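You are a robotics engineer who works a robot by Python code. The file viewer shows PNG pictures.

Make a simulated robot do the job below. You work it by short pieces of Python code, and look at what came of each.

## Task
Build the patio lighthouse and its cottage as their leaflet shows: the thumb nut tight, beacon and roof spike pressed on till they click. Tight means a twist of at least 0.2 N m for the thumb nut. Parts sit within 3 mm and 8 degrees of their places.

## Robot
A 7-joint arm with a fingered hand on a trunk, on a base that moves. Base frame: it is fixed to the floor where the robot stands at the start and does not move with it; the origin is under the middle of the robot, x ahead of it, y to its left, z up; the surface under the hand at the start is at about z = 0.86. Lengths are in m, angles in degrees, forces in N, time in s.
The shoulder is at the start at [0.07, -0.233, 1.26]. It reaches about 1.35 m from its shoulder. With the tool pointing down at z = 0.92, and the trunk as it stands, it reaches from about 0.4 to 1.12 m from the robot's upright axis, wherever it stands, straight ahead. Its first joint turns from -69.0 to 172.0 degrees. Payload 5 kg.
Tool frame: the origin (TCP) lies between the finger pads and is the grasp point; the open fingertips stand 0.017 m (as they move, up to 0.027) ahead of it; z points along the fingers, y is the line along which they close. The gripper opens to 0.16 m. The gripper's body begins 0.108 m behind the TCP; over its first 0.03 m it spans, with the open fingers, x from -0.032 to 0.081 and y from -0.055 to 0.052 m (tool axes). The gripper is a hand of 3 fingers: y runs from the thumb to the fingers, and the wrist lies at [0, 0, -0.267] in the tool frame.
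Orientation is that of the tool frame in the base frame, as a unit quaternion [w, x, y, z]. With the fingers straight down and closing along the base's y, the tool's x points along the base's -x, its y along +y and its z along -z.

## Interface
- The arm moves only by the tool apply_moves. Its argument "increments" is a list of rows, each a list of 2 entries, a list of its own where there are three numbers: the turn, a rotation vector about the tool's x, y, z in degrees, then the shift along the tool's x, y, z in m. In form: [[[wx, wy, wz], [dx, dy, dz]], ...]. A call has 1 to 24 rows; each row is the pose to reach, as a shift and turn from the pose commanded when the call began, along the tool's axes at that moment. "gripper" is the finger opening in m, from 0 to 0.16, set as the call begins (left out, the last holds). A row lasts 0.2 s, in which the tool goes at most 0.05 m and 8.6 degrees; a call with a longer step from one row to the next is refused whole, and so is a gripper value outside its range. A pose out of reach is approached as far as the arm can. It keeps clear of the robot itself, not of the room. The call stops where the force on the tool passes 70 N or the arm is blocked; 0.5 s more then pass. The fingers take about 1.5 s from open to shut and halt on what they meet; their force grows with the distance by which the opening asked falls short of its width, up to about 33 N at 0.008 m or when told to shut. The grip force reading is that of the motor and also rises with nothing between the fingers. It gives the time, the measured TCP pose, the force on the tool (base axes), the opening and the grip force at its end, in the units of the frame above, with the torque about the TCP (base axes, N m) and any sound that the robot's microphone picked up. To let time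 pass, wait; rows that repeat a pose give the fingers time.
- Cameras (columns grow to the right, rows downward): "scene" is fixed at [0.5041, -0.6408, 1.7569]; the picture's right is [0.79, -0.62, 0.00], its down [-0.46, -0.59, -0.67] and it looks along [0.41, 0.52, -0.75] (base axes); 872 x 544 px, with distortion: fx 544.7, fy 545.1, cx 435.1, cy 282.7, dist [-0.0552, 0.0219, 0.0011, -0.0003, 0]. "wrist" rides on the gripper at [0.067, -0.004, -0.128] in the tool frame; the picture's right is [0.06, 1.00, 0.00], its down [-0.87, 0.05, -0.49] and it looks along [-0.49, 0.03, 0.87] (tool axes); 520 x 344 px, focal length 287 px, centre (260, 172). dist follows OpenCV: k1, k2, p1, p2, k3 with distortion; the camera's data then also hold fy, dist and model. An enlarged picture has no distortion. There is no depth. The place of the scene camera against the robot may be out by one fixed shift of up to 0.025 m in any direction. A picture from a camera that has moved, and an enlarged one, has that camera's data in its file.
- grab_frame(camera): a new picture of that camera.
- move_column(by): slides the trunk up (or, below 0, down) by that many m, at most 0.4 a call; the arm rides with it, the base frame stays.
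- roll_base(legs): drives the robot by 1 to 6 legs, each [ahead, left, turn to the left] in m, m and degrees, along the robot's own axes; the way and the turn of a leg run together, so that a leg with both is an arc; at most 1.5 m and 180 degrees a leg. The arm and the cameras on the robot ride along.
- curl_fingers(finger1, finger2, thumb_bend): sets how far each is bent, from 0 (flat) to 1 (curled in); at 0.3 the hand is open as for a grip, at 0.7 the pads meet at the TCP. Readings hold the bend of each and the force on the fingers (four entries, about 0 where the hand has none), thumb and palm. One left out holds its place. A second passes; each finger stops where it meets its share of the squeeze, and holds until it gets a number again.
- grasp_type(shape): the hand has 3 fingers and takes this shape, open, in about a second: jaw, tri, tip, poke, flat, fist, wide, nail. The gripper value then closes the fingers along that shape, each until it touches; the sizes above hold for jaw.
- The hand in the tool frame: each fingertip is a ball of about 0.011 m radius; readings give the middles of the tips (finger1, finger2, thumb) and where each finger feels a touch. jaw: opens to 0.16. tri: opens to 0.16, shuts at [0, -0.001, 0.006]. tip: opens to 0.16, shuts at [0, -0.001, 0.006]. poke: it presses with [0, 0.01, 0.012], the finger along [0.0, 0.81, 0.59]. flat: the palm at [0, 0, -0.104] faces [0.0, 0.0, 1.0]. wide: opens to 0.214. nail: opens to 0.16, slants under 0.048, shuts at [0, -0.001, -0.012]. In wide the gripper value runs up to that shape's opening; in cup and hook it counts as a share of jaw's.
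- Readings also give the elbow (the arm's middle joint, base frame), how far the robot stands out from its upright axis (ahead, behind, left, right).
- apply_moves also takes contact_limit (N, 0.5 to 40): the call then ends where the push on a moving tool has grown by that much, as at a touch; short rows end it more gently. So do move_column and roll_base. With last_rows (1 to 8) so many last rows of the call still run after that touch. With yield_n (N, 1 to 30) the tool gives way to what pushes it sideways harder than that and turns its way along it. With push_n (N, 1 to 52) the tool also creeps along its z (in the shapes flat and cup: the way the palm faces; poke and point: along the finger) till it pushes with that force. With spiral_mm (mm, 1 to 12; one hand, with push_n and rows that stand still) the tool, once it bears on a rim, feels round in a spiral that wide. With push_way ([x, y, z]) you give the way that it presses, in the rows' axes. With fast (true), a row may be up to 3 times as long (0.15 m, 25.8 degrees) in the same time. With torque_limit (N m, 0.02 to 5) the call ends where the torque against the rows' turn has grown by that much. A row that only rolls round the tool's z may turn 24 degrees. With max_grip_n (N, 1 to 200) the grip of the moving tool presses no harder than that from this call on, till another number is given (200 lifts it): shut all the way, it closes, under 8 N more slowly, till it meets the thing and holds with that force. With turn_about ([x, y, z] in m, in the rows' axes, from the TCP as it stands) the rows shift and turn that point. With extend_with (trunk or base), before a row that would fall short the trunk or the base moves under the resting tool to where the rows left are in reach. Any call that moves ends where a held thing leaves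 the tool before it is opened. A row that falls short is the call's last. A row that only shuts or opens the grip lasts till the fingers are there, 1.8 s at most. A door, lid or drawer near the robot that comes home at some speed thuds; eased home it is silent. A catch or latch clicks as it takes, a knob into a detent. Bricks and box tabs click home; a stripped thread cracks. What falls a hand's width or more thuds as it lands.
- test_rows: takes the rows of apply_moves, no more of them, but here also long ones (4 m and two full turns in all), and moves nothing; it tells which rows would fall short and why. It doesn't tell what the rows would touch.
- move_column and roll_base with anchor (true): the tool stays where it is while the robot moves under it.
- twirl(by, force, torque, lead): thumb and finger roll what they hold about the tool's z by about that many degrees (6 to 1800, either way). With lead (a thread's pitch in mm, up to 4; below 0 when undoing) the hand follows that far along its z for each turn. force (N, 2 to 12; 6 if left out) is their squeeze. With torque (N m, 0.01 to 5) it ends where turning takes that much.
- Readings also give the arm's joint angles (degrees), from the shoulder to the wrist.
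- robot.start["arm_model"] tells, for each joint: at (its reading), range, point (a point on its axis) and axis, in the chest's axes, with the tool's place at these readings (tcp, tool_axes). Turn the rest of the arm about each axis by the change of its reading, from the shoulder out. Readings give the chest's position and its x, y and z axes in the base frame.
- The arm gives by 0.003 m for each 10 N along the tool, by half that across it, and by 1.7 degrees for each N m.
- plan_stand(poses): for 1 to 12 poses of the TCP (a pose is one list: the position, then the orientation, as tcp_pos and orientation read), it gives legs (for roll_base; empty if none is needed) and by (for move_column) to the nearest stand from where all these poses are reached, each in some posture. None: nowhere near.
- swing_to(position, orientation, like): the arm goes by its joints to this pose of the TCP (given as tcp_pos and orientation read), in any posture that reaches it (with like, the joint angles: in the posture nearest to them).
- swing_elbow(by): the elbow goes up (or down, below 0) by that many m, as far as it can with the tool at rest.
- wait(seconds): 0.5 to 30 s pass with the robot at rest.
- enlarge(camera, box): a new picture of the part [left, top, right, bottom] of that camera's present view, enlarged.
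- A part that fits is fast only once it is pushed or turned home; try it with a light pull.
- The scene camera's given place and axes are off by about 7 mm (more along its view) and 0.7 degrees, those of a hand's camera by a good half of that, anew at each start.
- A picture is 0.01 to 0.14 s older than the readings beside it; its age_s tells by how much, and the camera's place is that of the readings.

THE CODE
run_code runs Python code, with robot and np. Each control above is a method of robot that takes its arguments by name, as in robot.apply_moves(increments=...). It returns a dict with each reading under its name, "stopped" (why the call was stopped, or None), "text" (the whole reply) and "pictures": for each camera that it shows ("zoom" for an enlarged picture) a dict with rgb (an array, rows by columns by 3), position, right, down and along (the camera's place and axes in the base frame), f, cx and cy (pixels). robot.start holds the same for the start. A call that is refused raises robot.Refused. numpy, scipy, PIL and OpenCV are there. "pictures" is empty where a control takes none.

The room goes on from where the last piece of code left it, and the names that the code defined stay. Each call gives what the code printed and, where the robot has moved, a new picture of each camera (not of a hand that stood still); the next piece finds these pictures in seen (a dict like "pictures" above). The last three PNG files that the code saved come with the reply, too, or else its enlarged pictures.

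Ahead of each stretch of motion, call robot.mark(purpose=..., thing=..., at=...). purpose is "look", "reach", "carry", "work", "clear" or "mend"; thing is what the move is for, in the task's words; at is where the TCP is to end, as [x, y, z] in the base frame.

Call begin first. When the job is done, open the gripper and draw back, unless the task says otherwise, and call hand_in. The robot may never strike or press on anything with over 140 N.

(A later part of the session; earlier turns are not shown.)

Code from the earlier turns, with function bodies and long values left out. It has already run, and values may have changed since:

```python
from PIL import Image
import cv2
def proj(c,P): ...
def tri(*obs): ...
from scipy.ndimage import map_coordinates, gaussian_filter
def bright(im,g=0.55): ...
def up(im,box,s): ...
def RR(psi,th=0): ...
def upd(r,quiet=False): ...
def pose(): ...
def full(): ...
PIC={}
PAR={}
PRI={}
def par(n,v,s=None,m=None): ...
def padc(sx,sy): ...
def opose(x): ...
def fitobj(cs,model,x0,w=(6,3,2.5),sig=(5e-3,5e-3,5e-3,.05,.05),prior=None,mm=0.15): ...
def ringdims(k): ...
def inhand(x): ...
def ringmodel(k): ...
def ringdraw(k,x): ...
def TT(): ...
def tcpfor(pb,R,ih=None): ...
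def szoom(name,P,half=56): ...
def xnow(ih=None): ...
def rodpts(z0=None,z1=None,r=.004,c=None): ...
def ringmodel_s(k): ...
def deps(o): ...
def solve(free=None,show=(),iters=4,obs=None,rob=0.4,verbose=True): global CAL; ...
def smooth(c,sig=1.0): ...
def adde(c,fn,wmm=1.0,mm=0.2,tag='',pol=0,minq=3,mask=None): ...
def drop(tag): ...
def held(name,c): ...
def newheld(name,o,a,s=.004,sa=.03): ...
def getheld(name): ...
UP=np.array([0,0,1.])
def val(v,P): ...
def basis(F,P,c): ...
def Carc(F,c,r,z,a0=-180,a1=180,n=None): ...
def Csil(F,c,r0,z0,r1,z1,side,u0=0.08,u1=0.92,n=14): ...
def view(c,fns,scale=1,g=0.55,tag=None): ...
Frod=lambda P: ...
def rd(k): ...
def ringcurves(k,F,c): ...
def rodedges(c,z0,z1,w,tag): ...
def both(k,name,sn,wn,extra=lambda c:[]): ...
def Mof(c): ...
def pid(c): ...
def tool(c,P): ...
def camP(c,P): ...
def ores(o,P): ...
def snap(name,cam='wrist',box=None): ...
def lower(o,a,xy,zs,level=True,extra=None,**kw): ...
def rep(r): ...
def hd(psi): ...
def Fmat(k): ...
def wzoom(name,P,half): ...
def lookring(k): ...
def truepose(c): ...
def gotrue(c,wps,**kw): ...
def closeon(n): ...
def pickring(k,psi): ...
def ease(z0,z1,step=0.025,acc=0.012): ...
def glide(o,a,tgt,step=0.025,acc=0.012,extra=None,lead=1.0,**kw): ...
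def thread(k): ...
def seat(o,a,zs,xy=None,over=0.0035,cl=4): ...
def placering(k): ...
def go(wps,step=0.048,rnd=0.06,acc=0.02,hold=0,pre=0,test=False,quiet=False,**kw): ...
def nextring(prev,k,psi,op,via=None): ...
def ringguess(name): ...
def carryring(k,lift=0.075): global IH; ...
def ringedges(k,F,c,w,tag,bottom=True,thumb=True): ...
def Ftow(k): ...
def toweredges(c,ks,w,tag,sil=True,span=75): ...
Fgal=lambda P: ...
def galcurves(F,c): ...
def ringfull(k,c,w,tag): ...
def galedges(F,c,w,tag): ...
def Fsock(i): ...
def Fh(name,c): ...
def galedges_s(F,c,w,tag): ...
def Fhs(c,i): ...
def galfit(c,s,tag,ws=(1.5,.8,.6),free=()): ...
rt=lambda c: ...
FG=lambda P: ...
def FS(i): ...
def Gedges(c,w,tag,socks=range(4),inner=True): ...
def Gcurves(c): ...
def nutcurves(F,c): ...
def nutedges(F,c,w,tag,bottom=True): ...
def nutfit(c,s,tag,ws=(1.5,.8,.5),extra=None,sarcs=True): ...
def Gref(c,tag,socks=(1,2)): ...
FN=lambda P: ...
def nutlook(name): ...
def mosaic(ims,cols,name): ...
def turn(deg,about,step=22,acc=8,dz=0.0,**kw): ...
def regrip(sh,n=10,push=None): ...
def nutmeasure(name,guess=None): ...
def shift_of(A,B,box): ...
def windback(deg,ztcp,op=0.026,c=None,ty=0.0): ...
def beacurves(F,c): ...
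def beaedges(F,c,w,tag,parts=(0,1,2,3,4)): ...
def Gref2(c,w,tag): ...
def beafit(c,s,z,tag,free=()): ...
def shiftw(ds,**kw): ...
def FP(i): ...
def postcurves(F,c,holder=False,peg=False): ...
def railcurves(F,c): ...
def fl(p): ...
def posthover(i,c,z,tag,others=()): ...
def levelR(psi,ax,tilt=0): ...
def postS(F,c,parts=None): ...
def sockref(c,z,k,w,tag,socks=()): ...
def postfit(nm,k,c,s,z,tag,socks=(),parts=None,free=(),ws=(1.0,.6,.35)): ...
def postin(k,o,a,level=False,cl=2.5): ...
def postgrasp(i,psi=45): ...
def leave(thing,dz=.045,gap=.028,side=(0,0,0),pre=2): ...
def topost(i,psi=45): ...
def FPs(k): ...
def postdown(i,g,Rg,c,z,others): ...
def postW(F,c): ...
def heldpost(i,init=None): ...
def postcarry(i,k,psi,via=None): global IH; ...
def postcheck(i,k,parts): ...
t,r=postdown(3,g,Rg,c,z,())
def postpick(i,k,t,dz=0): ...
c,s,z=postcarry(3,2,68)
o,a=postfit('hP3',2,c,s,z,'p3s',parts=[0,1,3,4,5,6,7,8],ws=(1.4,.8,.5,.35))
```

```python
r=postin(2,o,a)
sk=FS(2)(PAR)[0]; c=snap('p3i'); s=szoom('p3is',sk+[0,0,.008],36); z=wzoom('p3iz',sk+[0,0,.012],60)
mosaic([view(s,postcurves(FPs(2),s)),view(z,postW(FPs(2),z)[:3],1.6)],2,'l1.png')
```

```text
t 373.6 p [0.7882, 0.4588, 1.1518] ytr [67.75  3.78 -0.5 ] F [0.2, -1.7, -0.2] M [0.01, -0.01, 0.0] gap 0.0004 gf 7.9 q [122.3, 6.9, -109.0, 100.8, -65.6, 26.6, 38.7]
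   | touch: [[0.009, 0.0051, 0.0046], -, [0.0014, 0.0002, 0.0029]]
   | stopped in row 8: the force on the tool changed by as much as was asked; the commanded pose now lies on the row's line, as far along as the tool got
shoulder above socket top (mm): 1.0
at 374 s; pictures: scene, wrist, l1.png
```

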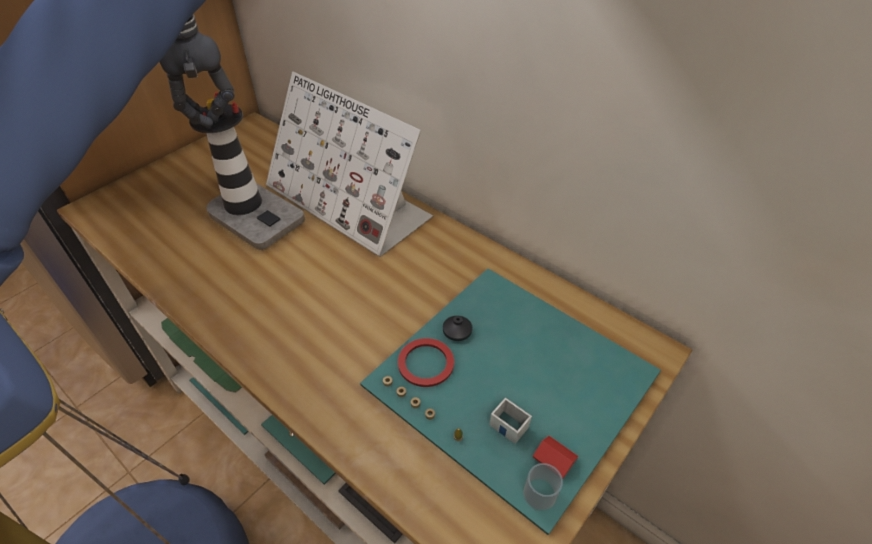

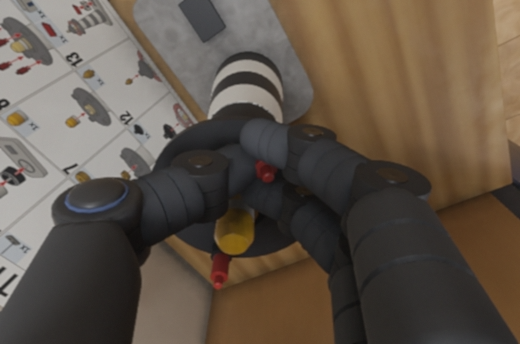

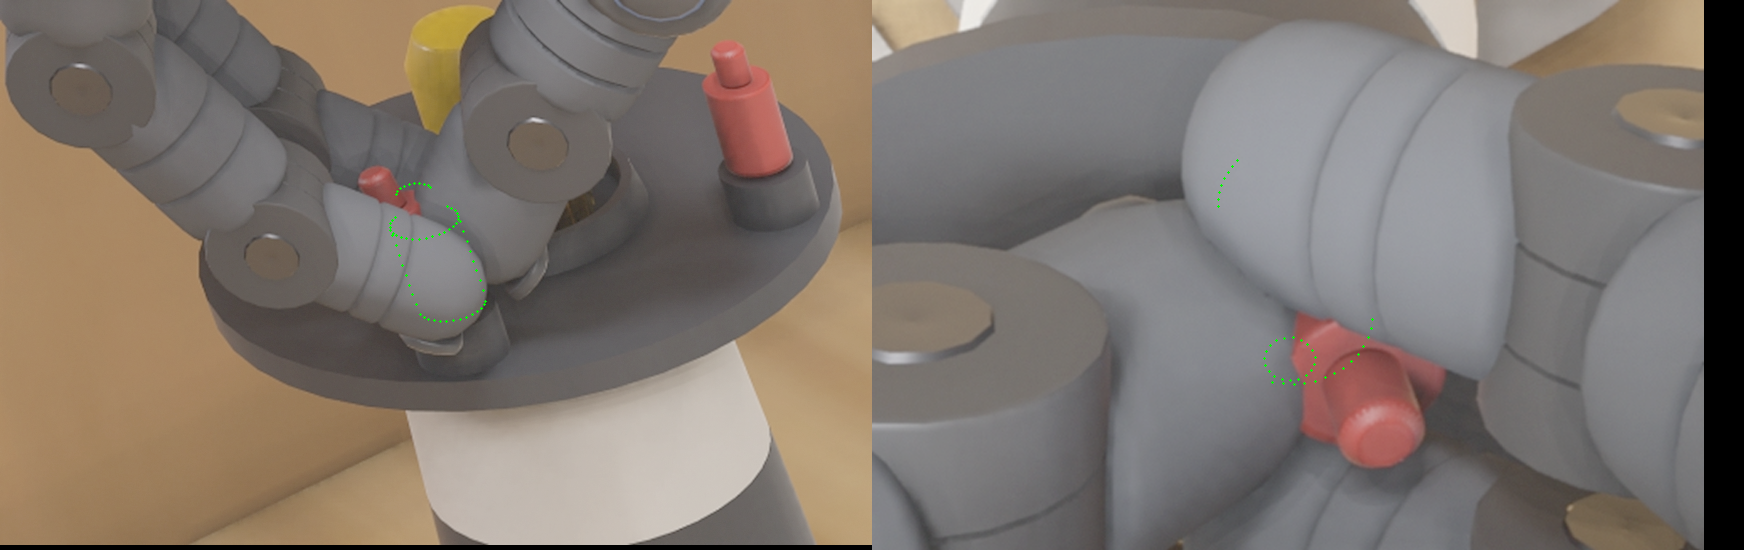

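```python
full()
s2=szoom('p3is2',sk+[0,0,.008],18); z2=wzoom('p3iz2',sk+[0,0,.018],40)
for w in (1.5,.8):
    drop('p3i'); adde(c,Carc(FG,c,'galr',0,-60,30),w,tag='p3ix',minq=2); solve(free=[pid(c)],show=[pid(c)],verbose=False)
pt_,e=tri((camP(s,PAR),376,173),(camP(z,PAR),(1384-872)/1.6,438/1.6)); print('pin top',pt_,e,'rel. socket top',pt_-sk)
Image.fromarray(cv2.resize(bright(s2['rgb'],.5),None,fx=1.6,fy=1.6,interpolation=cv2.INTER_CUBIC)).save('l1.png')
Image.fromarray(cv2.resize(bright(z2['rgb'],.5),None,fx=2.2,fy=2.2,interpolation=cv2.INTER_CUBIC)).save('l2.png')
```

```text
clock: 373.6
tcp_pos: [0.7882, 0.4588, 1.1518]
orientation: [0.025, -0.557, 0.83, 0.022]
wrist_force: [0.2, -1.7, -0.2]
wrist_torque: [0.01, -0.01, 0.0]
finger_gap: 0.0004
grasp_force: 7.9
shape: tip
bend: [0.72, 0.72, 0.71]
finger forces: [0.9, 0.0, 0.0, 0.0, 1.5, 0.0]
fingertips: [[0.0148, 0.0042, 0.0042], [-0.0152, 0.005, 0.0038], [-0.0002, -0.008, 0.002]]
touch: [[0.009, 0.0051, 0.0046], -, [0.0014, 0.0002, 0.0029]]
joint angles: [122.3, 6.9, -109.0, 100.8, -65.6, 26.6, 38.7]
elbow: [0.7335, 0.0142, 1.6185]
joints allow a turn about the tool's z of: [130.0, -230.0]
trunk travel left (down, up): [-0.718, 0.222]
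robot x, y, heading: [0.143, 0.1704, 10.9]
stands out: [0.753, 0.28, 0.28, 0.346]
chest position: [0.1478, 0.168, 1.3271]
chest axes: [[0.9818, 0.1901, -0.0048], [-0.1901, 0.9818, 0.0017], [0.005, -0.0008, 1.0]]
stopped in row 8: the force on the tool changed by as much as was asked; the commanded pose now lies on the row's line, as far along as the tool got
q90_0=0.0003(0.4) q90_1=0.0004(0.3) q90_2=0.0002(0.5) q90_3=0.0000(1.2) q90_4=-0.0000(1.2) q90_5=-0.0000(1.2)
q90_0=0.0004(0.4) q90_1=0.0006(0.3) q90_2=0.0003(0.5) q90_3=0.0001(1.2) q90_4=-0.0000(1.2) q90_5=0.0000(1.2)
pin top [0.7813 0.4623 1.1589] [np.float64(0.0004124673813286483), np.float64(0.0004124673813283674)] rel. socket top [-0.0036  0.0084  0.0242]
at 374 s; pictures: l1.png, l2.png
```

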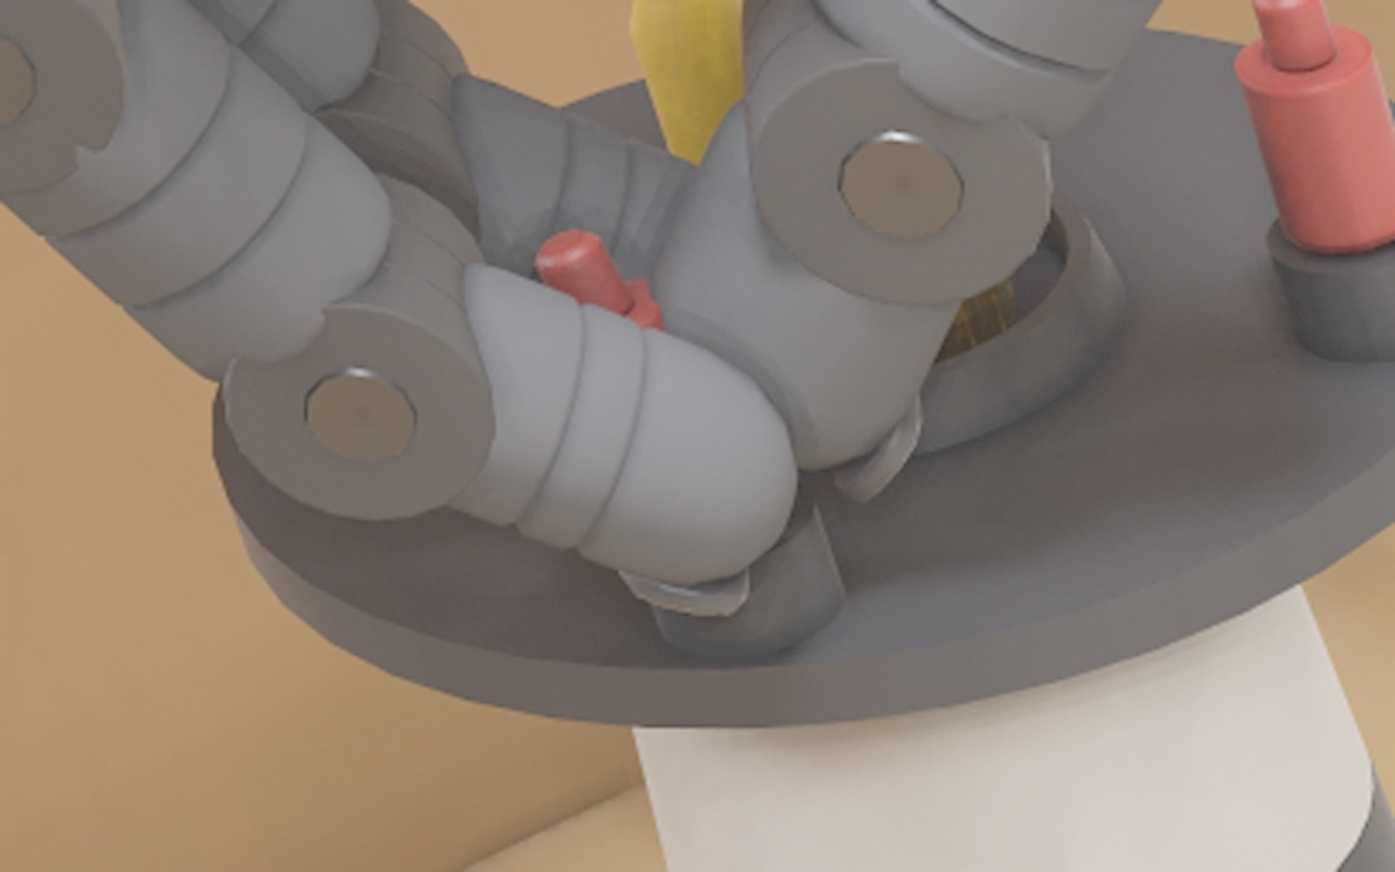

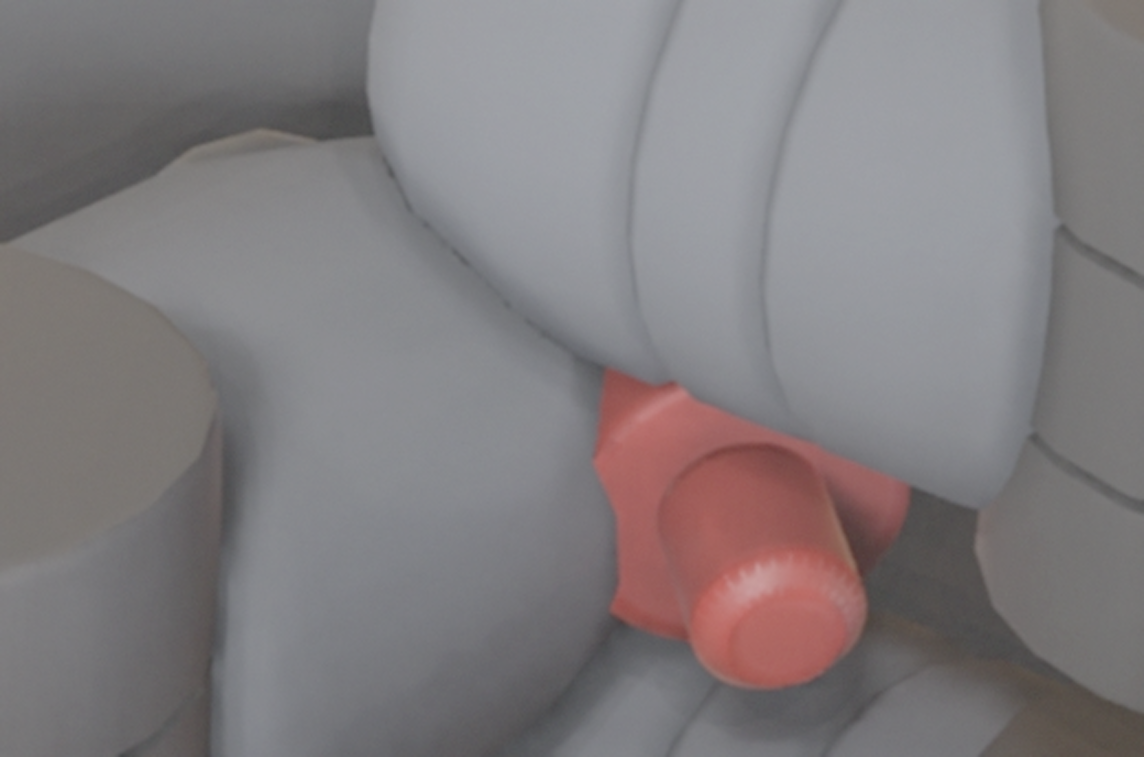

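```python
pt,Rt=tool(c,PAR); ax=(pt_-(sk+[0,0,-.004])); ax/=np.linalg.norm(ax)
newheld('hP3i',Rt.T@(pt_-ax*PAR['piH']-pt),Rt.T@ax,s=.004,sa=.2)
Fz=held('hP3i',z2); Fs=held('hP3i',s2)
CZ=[Carc(Fz,z2,'pit','piH',n=20),Carc(Fz,z2,'pir','poh',-70,80,n=14),Carc(Fz,z2,'por','poh',-130,-85,n=8),Carc(Fz,z2,'por','poh',135,160,n=6),Csil(Fz,z2,'pir','poh','pir','piH',1,.1,.7,n=6),Csil(Fz,z2,'pir','poh','pir','piH',-1,.1,.7,n=6)]
CS=[Carc(Fs,s2,'pit','piH',100,260,n=10),Csil(Fs,s2,'pir','poh','pir','piH',1,.1,.75,n=6),Csil(Fs,s2,'pir','poh','pir','piH',-1,.55,.8,n=4),Carc(Fs,s2,'por','poh',150,175,n=5)]
im0=[view(s2,CS),view(z2,CZ,1.6)]
for w in (.8,.5,.3,.2):
    drop('p3j')
    for j,f in enumerate(CZ): adde(z2,f,min(w,.3) if j==0 else w,tag='p3jw%d'%j,minq=1,mm=.1)
    for j,f in enumerate(CS): adde(s2,f,w,tag='p3js%d'%j,minq=1,mm=.1)
    solve(free=['hP3i'],show=['hP3i'],verbose=w==.2)
oo,aa=held('hP3i',c)(PAR); print('axis',aa,np.degrees(np.arccos(aa[2])),'shoulder',oo-sk,'tip',oo-aa*PAR['pgL']-sk,'in tool',getheld('hP3i'))
mosaic(im0+[view(s2,CS),view(z2,CZ,1.6)],2,'l1.png')
```

```text
hP3ix=0.0041(0.3) hP3iy=0.0031(0.2) hP3iz=0.0151(0.2) hP3ia=-0.2006(11.8) hP3ib=0.2117(11.7)
hP3ix=0.0037(0.3) hP3iy=0.0030(0.2) hP3iz=0.0155(0.2) hP3ia=-0.1871(13.6) hP3ib=0.2201(12.3)
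hP3ix=0.0035(0.3) hP3iy=0.0030(0.2) hP3iz=0.0155(0.2) hP3ia=-0.1728(13.7) hP3ib=0.2171(13.2)
bad: 
hP3ix=0.0041(0.5) hP3iy=0.0030(0.3) hP3iz=0.0144(0.6) hP3ia=-0.1732(14.6) hP3ib=0.2156(14.3)
axis [-0.1521  0.178   0.9722] 13.539927109645353 shoulder [-0.0007  0.0038  0.0033] tip [ 0.0008  0.002  -0.0064] in tool (array([0.0041, 0.003 , 0.0144]), array([-0.1732,  0.2156, -0.961 ]))
at 374 s; pictures: l1.png
```

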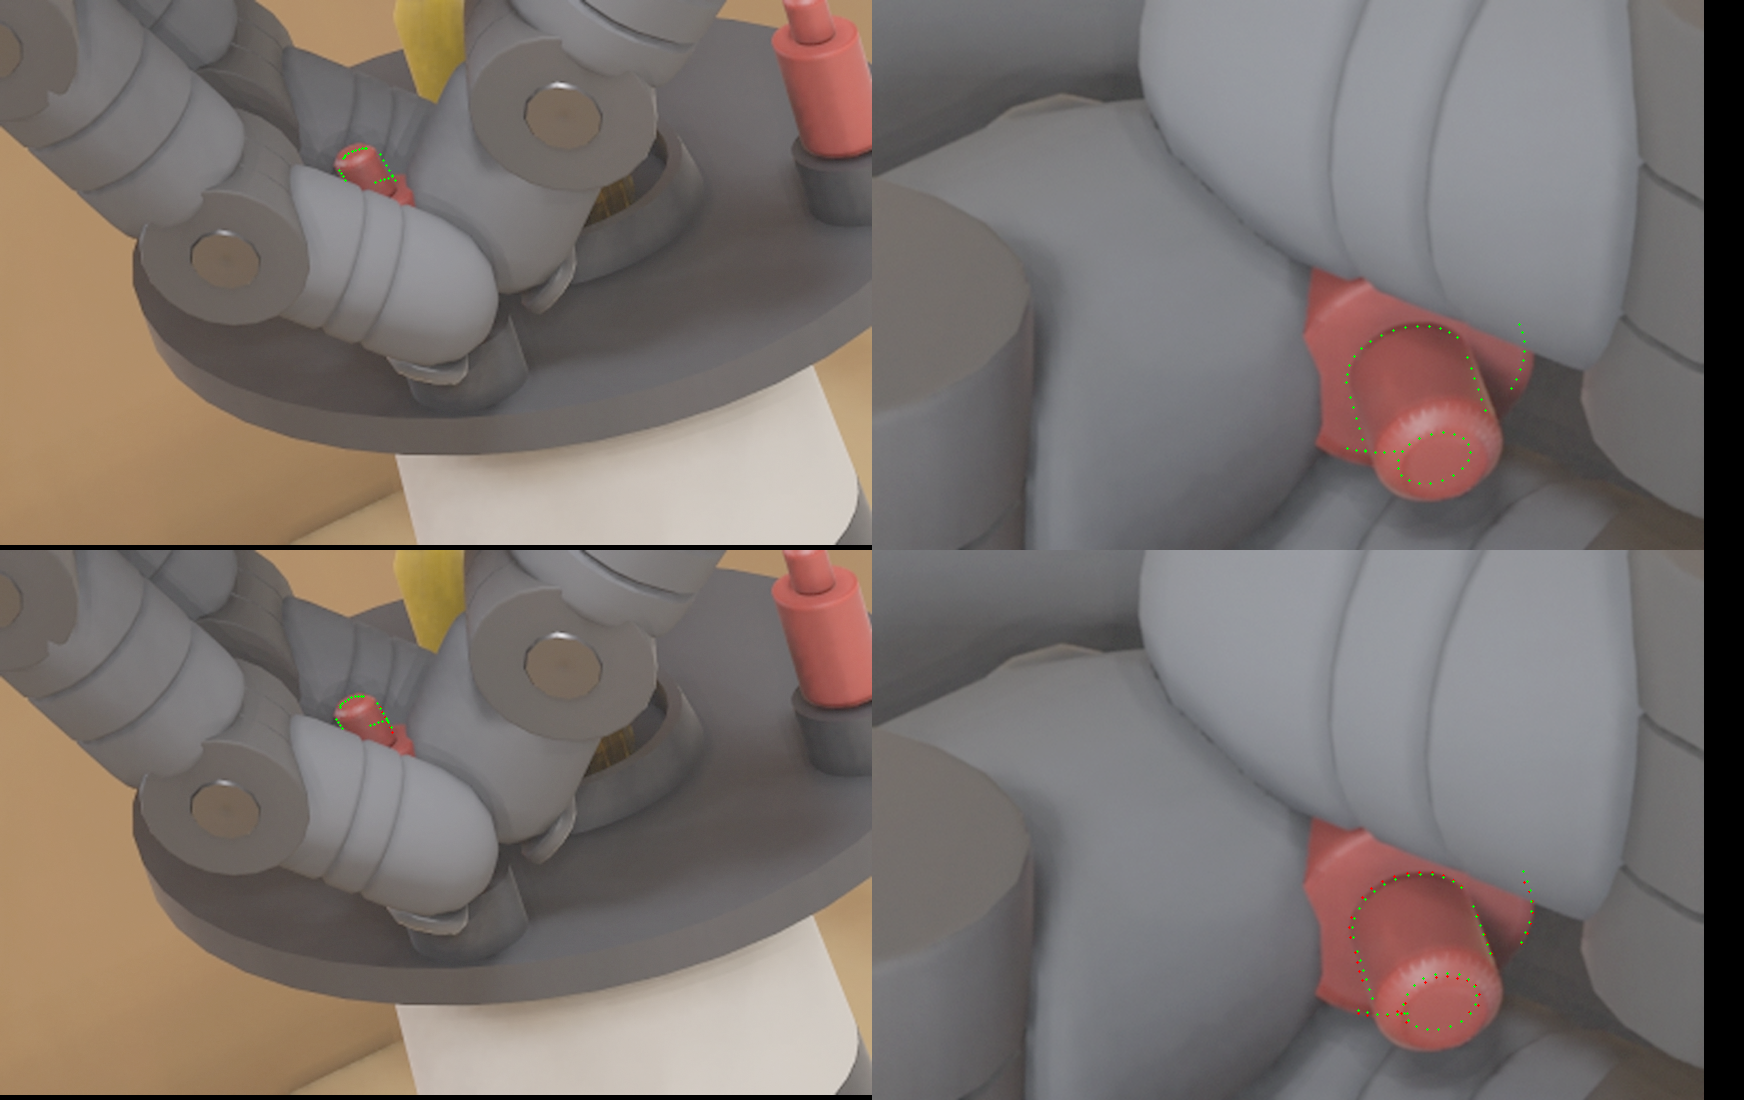

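```python
p,R=pose(); robot.mark(purpose='mend',thing='red post',at=fl(p+R@[.002,-.001,0]))
r=upd(robot.apply_moves(increments=[[[0,0,0],[.001,-.0005,0]],[[0,0,0],[.002,-.001,0]],[[0,0,0],[.002,-.001,0]]],gripper=0.028))
c=snap('p3k'); s=szoom('p3ks',sk+[0,0,.008],36); z=wzoom('p3kz',sk+[0,0,.012],60)
mosaic([view(s,postcurves(FPs(2),s)+postcurves(FPs(3),s)),view(z,postW(FPs(2),z)[:3],1.6)],2,'l1.png'); print(r['fingertips'])
```

```text
t 374.8 p [0.7881, 0.4559, 1.1528] ytr [67.74  3.88 -0.43] F [0.0, -0.9, 0.2] M [0.0, 0.02, 0.0] gap 0.0267 gf 0.1 q [122.3, 7.1, -109.0, 101.1, -65.5, 26.4, 38.7]
[[0.0148, 0.0246, 0.006], [-0.0154, 0.0245, 0.0068], [-0.0001, -0.0252, 0.0051]]
at 375 s; pictures: scene, wrist, l1.png
```

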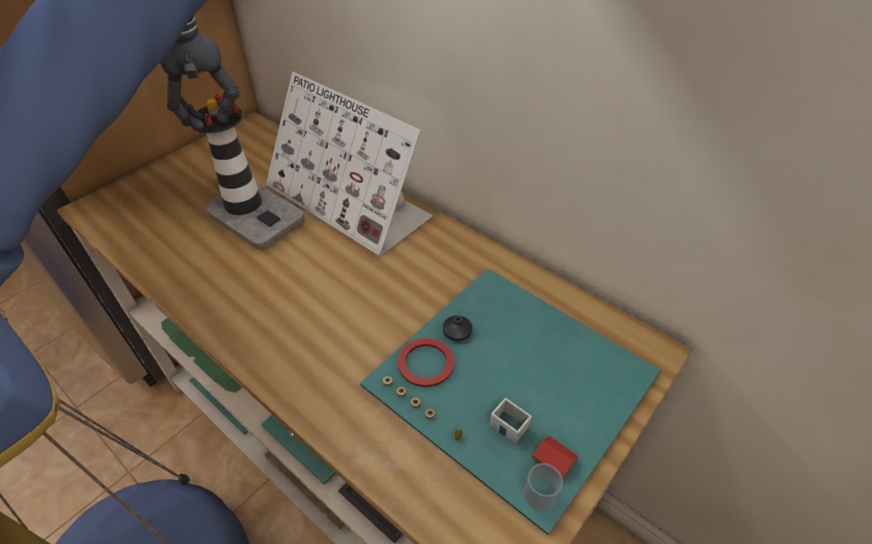

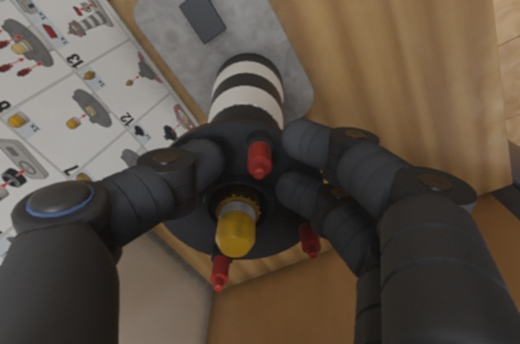

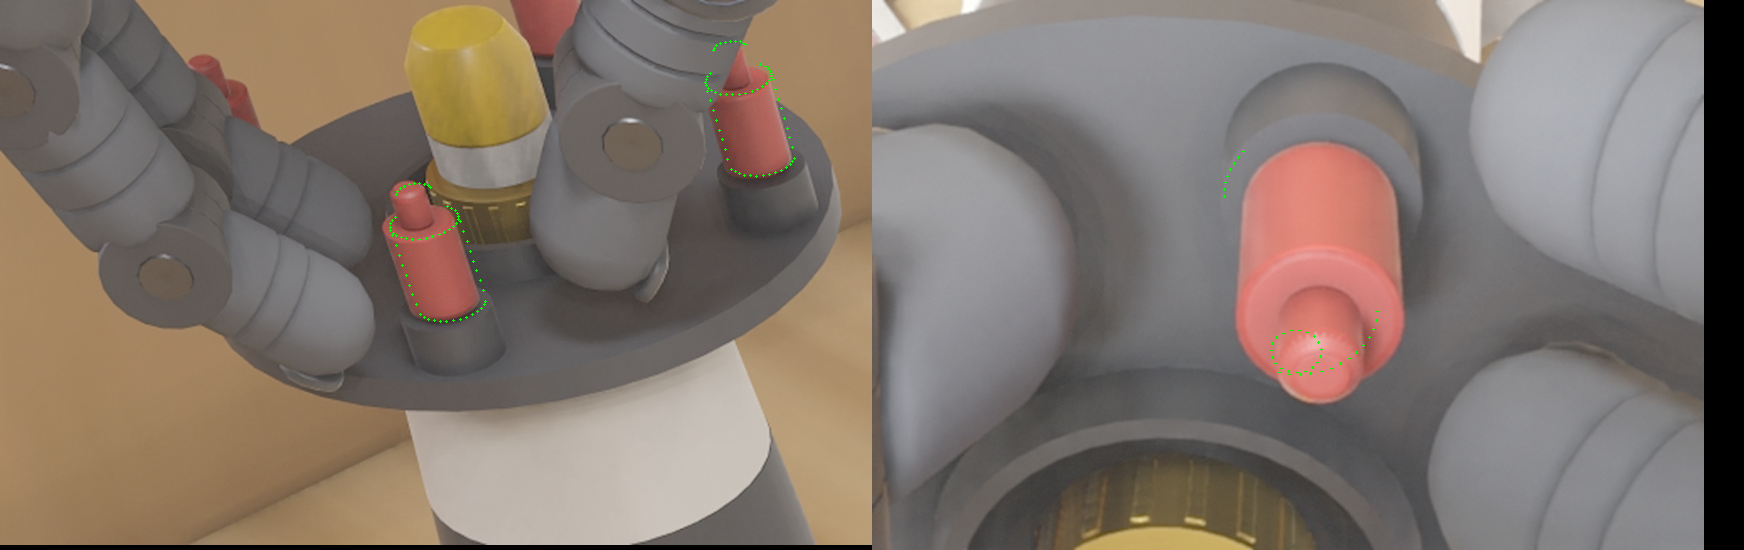

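```python
leave('red post',.055,pre=0)
s=szoom('p3ds',[PAR['Gx'],PAR['Gy'],1.14],40); c=snap('p3d')
sb=szoom('base_p3',[0.825,0.43,0.885],60)
print([k for k in PIC if 'base' in k.lower() or k.startswith('tw') or k.startswith('tow')])
print({k:round(float(v),4) for k,v in PAR.items() if k.startswith('pad')})
mosaic([view(s,sum([postcurves(FPs(i),s) for i in range(4)],[])+galcurves(FG,s)),view(sb,[padc(i,j) for i in (-1,1) for j in (-1,1)]+[Carc(Ftow('K1'),sb,rd('K1')[0],0,-90,90)]),view(c,Gcurves(c),1.6)],2,'l1.png')
```

```text
t 376.7 p [0.7872, 0.4563, 1.2063] ytr [67.74  3.88 -0.43] F [-0.1, -0.6, -0.5] M [0.0, -0.01, -0.01] gap 0.0271 gf 0.0 q [125.4, 7.5, -107.0, 99.4, -68.3, 30.5, 37.0]
['tow6', 'tow6b', 'basechk', 'base_p3']
{'padx': 0.8343, 'pady': 0.3943, 'pada': 12.8659, 'padl': 0.0479, 'padw': 0.0333, 'padh': 0.0054}
at 377 s; pictures: scene, wrist, l1.png
```

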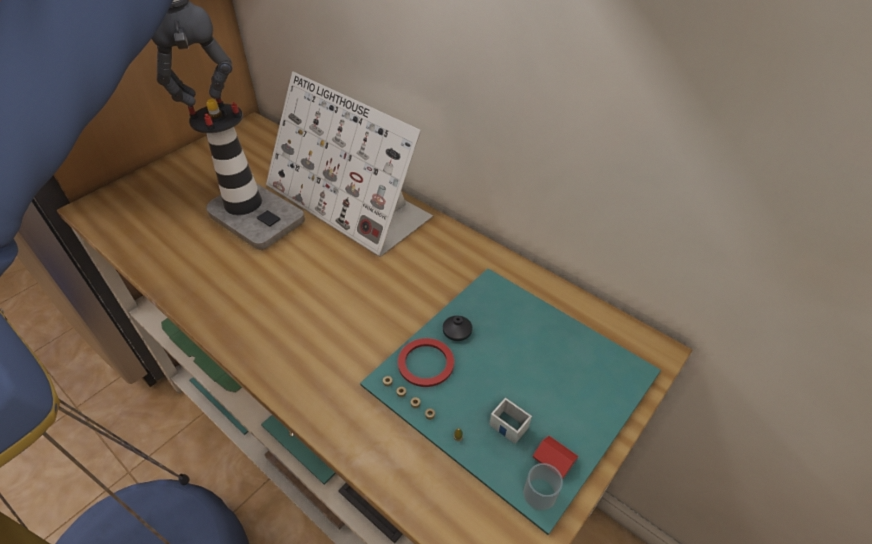

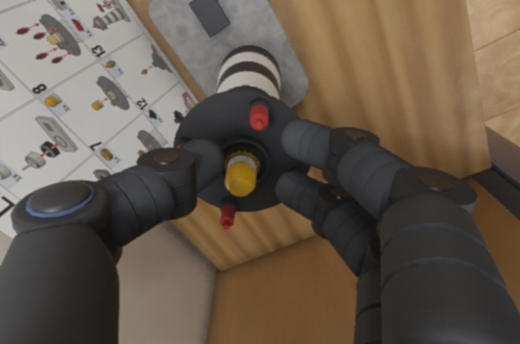

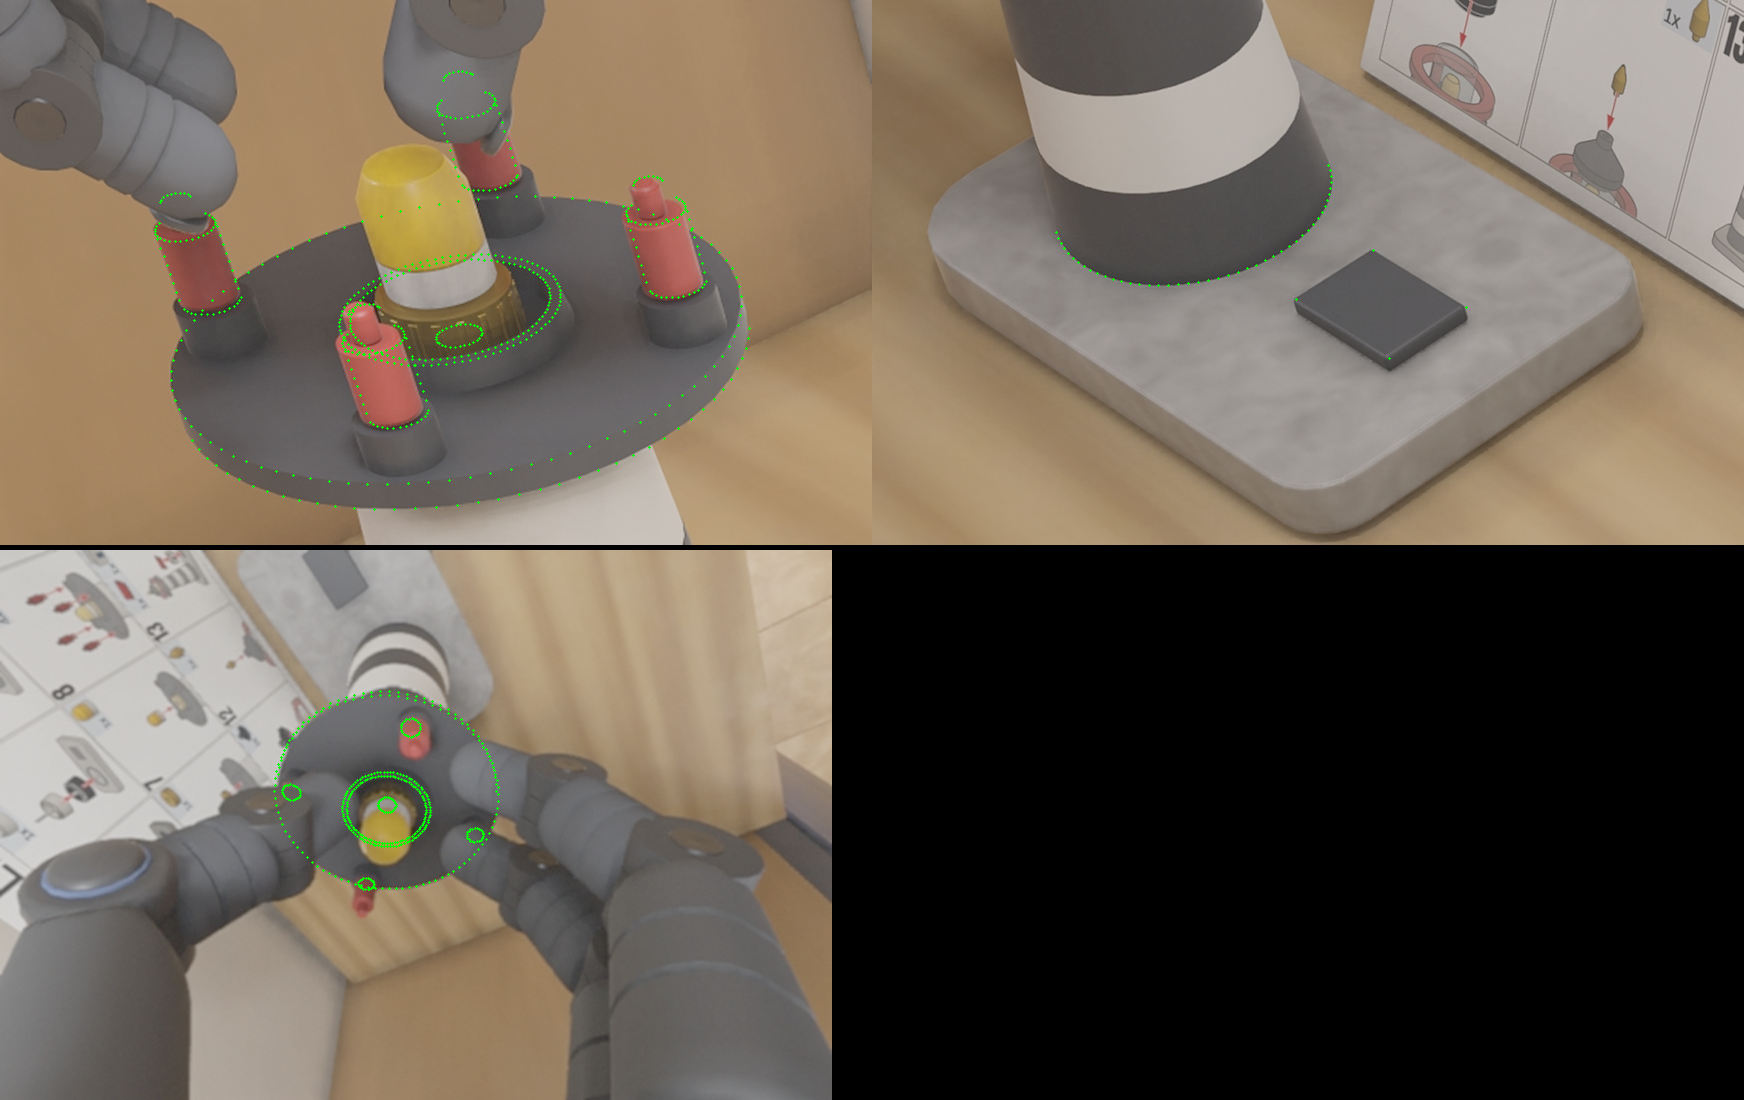

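```python
A=PIC['p2ds']['rgb']; B=PIC['p3ds']['rgb']
mosaic([up(bright(A,.45),(370,250,540,370),5),up(bright(B,.45),(370,250,540,370),5)],2,'l1.png')
par('Ga2',PAR['Ga']-1.3)
print([k for k in PIC if k.startswith('nut') or k.startswith('nt')])
```

```text
['nutw', 'nuth', 'nuths', 'nutg', 'nutgs', 'nutt', 'nutts', 'nutl', 'nutls', 'nutlz', 'nutd', 'nutds', 'nutdz', 'nute', 'nutes', 'nutez', 'nut1', 'nut1s', 'nut1z', 'nut2', 'nut2s', 'nut2z', 'nut3', 'nut3s', 'nut3z', 'nut4', 'nut4s', 'nut4z', 'nut5', 'nut5s', 'nut5z', 'nut6', 'nut6s', 'nut6z', 'nut7', 'nut7s', 'nut7z', 'nut8', 'nut8s', 'nut8z', 'nut9', 'nut9s', 'nut9z', 'nut10', 'nut10s', 'nut10z', 'nut11', 'nut11s', 'nut11z', 'nut12', 'nut12s', 'nut12z', 'nut13', 'nut13s', 'nut13z', 'nut14', 'nut14s', 'nut14z', 'nut15', 'nut15s', 'nut15z', 'nut16', 'nut16s', 'nut16z', 'nut17', 'nut17s', 'nut17z']
at 377 s; pictures: l1.png
```

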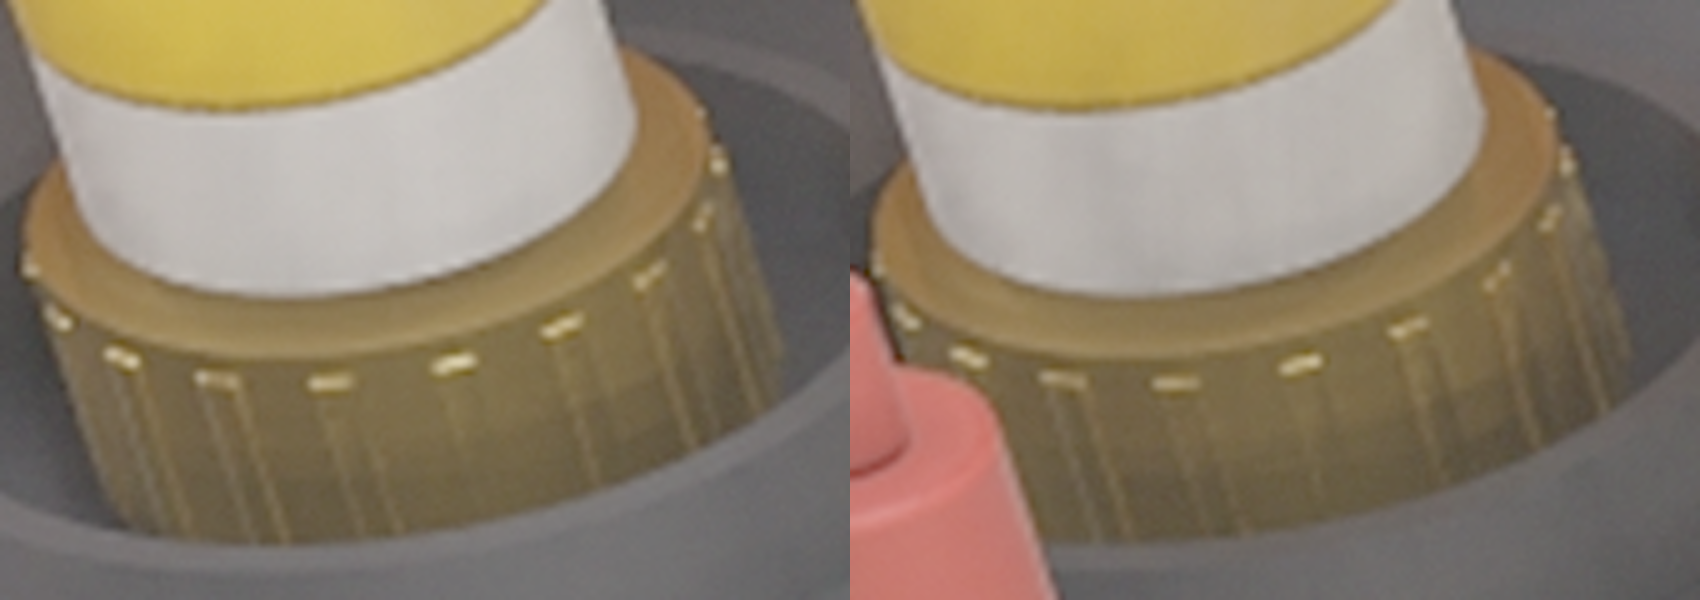

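```python
def knurl(c):
    C=camP(c,PAR); o,a,e1,e2,D=basis(FN,PAR,c); t=np.radians(np.arange(-40,40.1,.25))[:,None]; out=[]
    for dz in np.arange(-.0020,-.0004,.0002):
        uv=proj(C,o+a*(PAR['nuth']+dz)+PAR['nutr']*(np.cos(t)*e1+np.sin(t)*e2)); out.append(map_coordinates(c['rgb'][...,1].astype(float),[uv[:,1],uv[:,0]],order=1))
    v=np.max(out,0); v-=v.mean(); t=np.degrees(t[:,0]); w=np.hanning(len(t)); ph=np.sum(v*w*np.exp(1j*2*np.pi*t/20)); return round(np.degrees(np.angle(ph))/360*20,2),round(abs(ph)/w.sum(),1)
for k in ['nut16s','nut17s','beals','be2s','be3s','be5s','be6s','p0ss','p1ss','p1ds','p2ds','p3ds']: print(k,knurl(PIC[k]))
A=PIC['basechk']; CA=camP(A,PAR); CB=camP(sb,PAR)
def patch(c,P0,e1,e2,n=60,st=.0005):
    g=np.arange(-n,n+1)*st; X=P0+g[None,:,None]*e1+g[:,None,None]*e2; uv=proj(camP(c,PAR),X.reshape(-1,3)); return map_coordinates(c['rgb'].mean(2),[uv[:,1],uv[:,0]],order=1).reshape(len(g),-1)
P0=np.array([PAR['padx'],PAR['pady'],.8896]); pa,pb=[patch(x,P0,np.array([1.,0,0]),np.array([0,1.,0])) for x in (A,sb)]
print('pad shift (0.5 mm units)',cv2.phaseCorrelate(pa,pb,cv2.createHanningWindow(pa.shape,cv2.CV_64F)))
```

```text
nut16s (np.float64(9.61), np.float64(18.8))
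nut17s (np.float64(4.42), np.float64(15.2))
beals (np.float64(5.02), np.float64(17.5))
be2s (np.float64(4.78), np.float64(18.9))
be3s (np.float64(4.84), np.float64(17.0))
be5s (np.float64(4.83), np.float64(17.0))
be6s (np.float64(4.85), np.float64(17.5))
p0ss (np.float64(5.11), np.float64(16.7))
p1ss (np.float64(5.25), np.float64(17.3))
p1ds (np.float64(5.05), np.float64(17.6))
p2ds (np.float64(5.03), np.float64(17.1))
p3ds (np.float64(4.44), np.float64(12.0))
pad shift (0.5 mm units) ((0.14960258526942027, 0.29996727449838545), 0.801610303898104)
at 377 s; pictures: none, as the robot has not moved
```

```python
PAR['Ga']-=1.4
Rg=RR(45); g=np.array([PAR['railx'],PAR['raily'],PAR['zm']+.0178])-Rg@np.array([0,-.001,0])
robot.mark(purpose='reach',thing='red rail ring',at=fl(g))
upd(robot.grasp_type(shape='jaw'))
r=go([((0.84,0.30,1.2),None),((0.875,0.0,1.07),None),(g+[0,0,.08],Rg),(g+[0,0,.025],Rg)],step=.0497,acc=.025,gripper=.128)
c=snap('rlh')
for w in (2.5,1.2,.7):
    drop('rlh')
    for j,f in enumerate([Carc(Fmat('rail'),c,'railr','railh'),Carc(Fmat('rail'),c,'railR','railh',60,300),Carc(Fmat('rail'),c,'railR',0,-50,50)]): adde(c,f,w,tag='rlh%d'%j)
    solve(free=[pid(c)],show=[pid(c)],verbose=w<1)
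print(tool(c,PAR)[0],g,r['fingertips'])
mosaic([view(c,railcurves(Fmat('rail'),c),2.5)],1,'l1.png')
```

```text
t 377.6 p [0.7871, 0.4563, 1.2063] ytr [67.74  3.88 -0.43] F [0.8, -0.4, -0.2] M [-0.02, 0.0, -0.04] gap 0.1595 gf 0.0 q [125.4, 7.5, -107.0, 99.4, -68.3, 30.5, 37.0]
t 382.3 p [0.8806, -0.1606, 0.9114] ytr [45.39 -0.11 -0.04] F [-0.9, -0.5, 1.1] M [0.02, 0.01, -0.03] gap 0.1274 gf 0.1 q [112.6, 61.6, -127.7, 111.6, -70.1, 3.1, 12.8]
q93_0=0.0000(0.1) q93_1=-0.0000(0.1) q93_2=0.0003(0.2) q93_3=0.0001(1.2) q93_4=-0.0001(1.2) q93_5=0.0000(1.2)
q93_0=0.0000(0.1) q93_1=-0.0000(0.1) q93_2=0.0003(0.2) q93_3=0.0001(1.2) q93_4=-0.0001(1.2) q93_5=0.0000(1.2)
bad: 
q93_0=0.0000(0.1) q93_1=-0.0000(0.1) q93_2=0.0003(0.2) q93_3=0.0001(1.2) q93_4=-0.0001(1.2) q93_5=0.0000(1.2)
[ 0.8804 -0.1599  0.9117] [ 0.8791 -0.1619  0.8866] [[0.0148, 0.0755, 0.0064], [-0.015, 0.0744, 0.0073], [0.0002, -0.076, 0.0052]]
at 382 s; pictures: scene, wrist, l1.png
```

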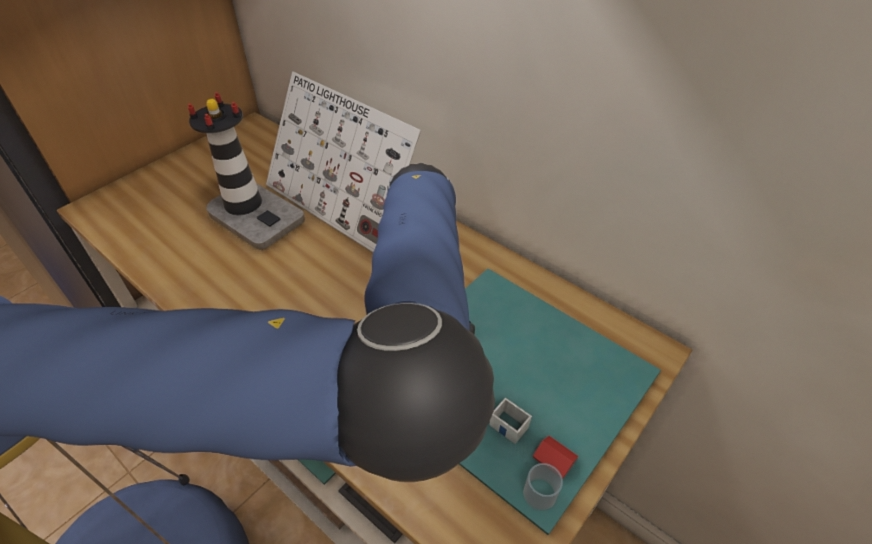

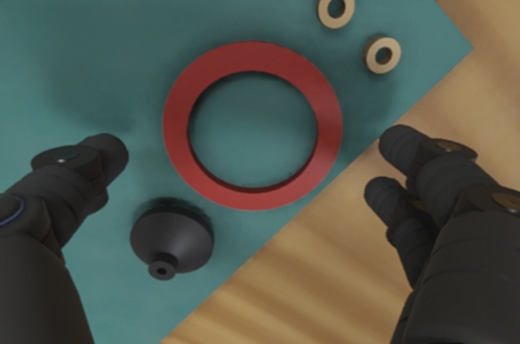

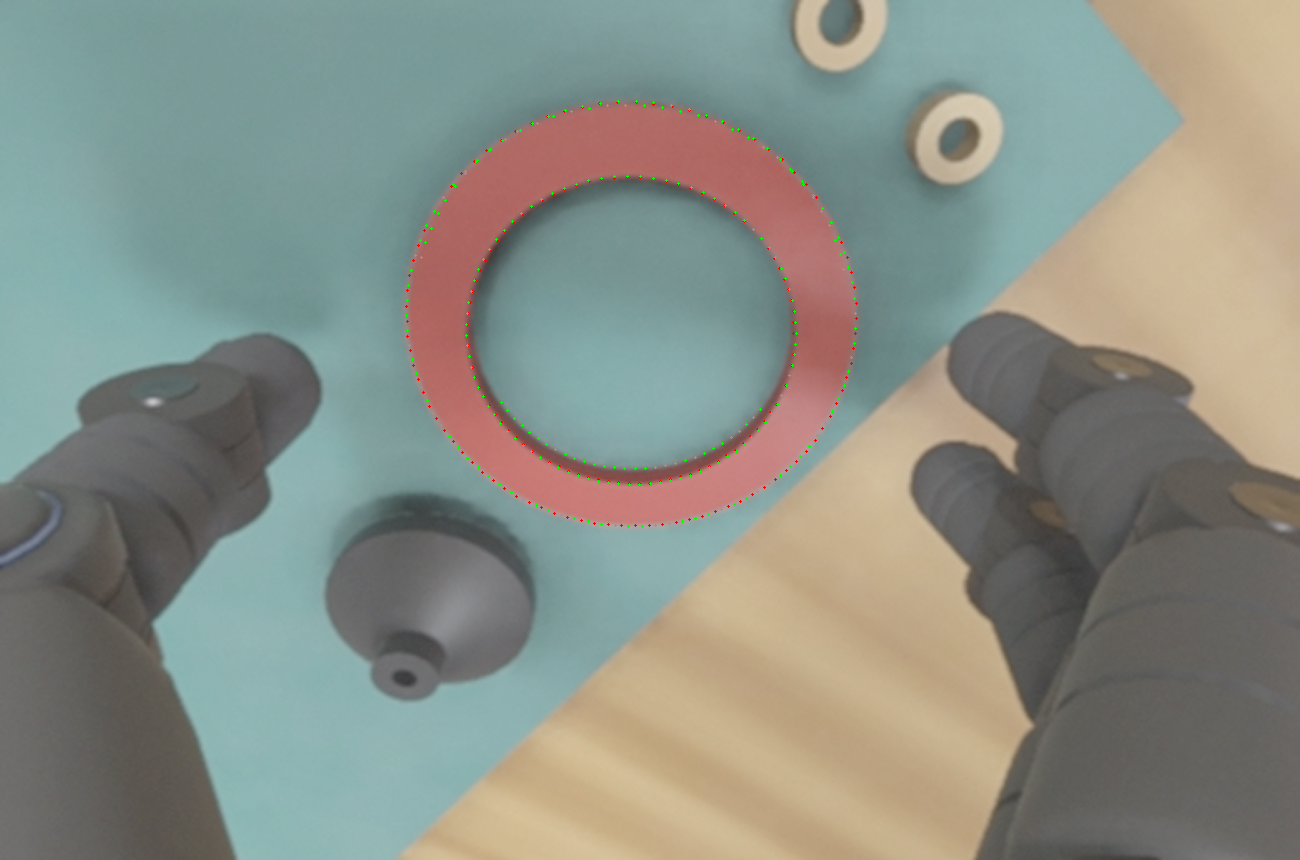

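```python
zr4=wzoom('roofw4',[0.982,-0.136,0.885],70)
g=np.array([PAR['railx'],PAR['raily'],PAR['zm']+.0176])-Rg@np.array([0,.0004,0])
r=gotrue(c,[(g+[0,0,.012],Rg),(g,Rg)],step=.006,acc=.006,rnd=.005,contact_limit=3)
c=snap('rlg')
def railref(c,tag,F=None,free=()):
    F=F or Fmat('rail')
    for w in (2.,1.2,.7):
        drop(tag)
        for j,f in enumerate([Carc(F,c,'railr','railh'),Carc(F,c,'railR','railh',125,235),Carc(F,c,'railR','railh',-60,60)]): adde(c,f,w,tag=tag+'%d'%j)
        solve(free=list(free) or [pid(c)],show=(list(free) or [pid(c)]) if w<1 else (),verbose=w<1)
railref(c,'rlg'); pt,Rt=tool(c,PAR); t=Rt.T@(Fmat('rail')(PAR)[0]-pt); print('ring bottom in tool',t,Rt.T@UP)
mosaic([view(c,railcurves(Fmat('rail'),c),2.5)],1,'l1.png')
```

```text
t 384.5 p [0.8798, -0.1651, 0.8868] ytr [44.82 -0.06 -0.15] F [-0.5, -0.2, 0.0] M [-0.06, -0.01, 0.04] gap 0.1274 gf 0.0 q [110.2, 61.8, -127.8, 110.8, -68.4, 1.7, 12.4]
bad: 
q94_0=0.0001(0.1) q94_1=0.0005(0.1) q94_2=-0.0002(0.2) q94_3=-0.0000(1.2) q94_4=0.0002(1.2) q94_5=-0.0000(1.2)
ring bottom in tool [-0.001   0.001   0.0175] [ 0.0032  0.002  -1.    ]
at 384 s; pictures: scene, wrist, l1.png
```

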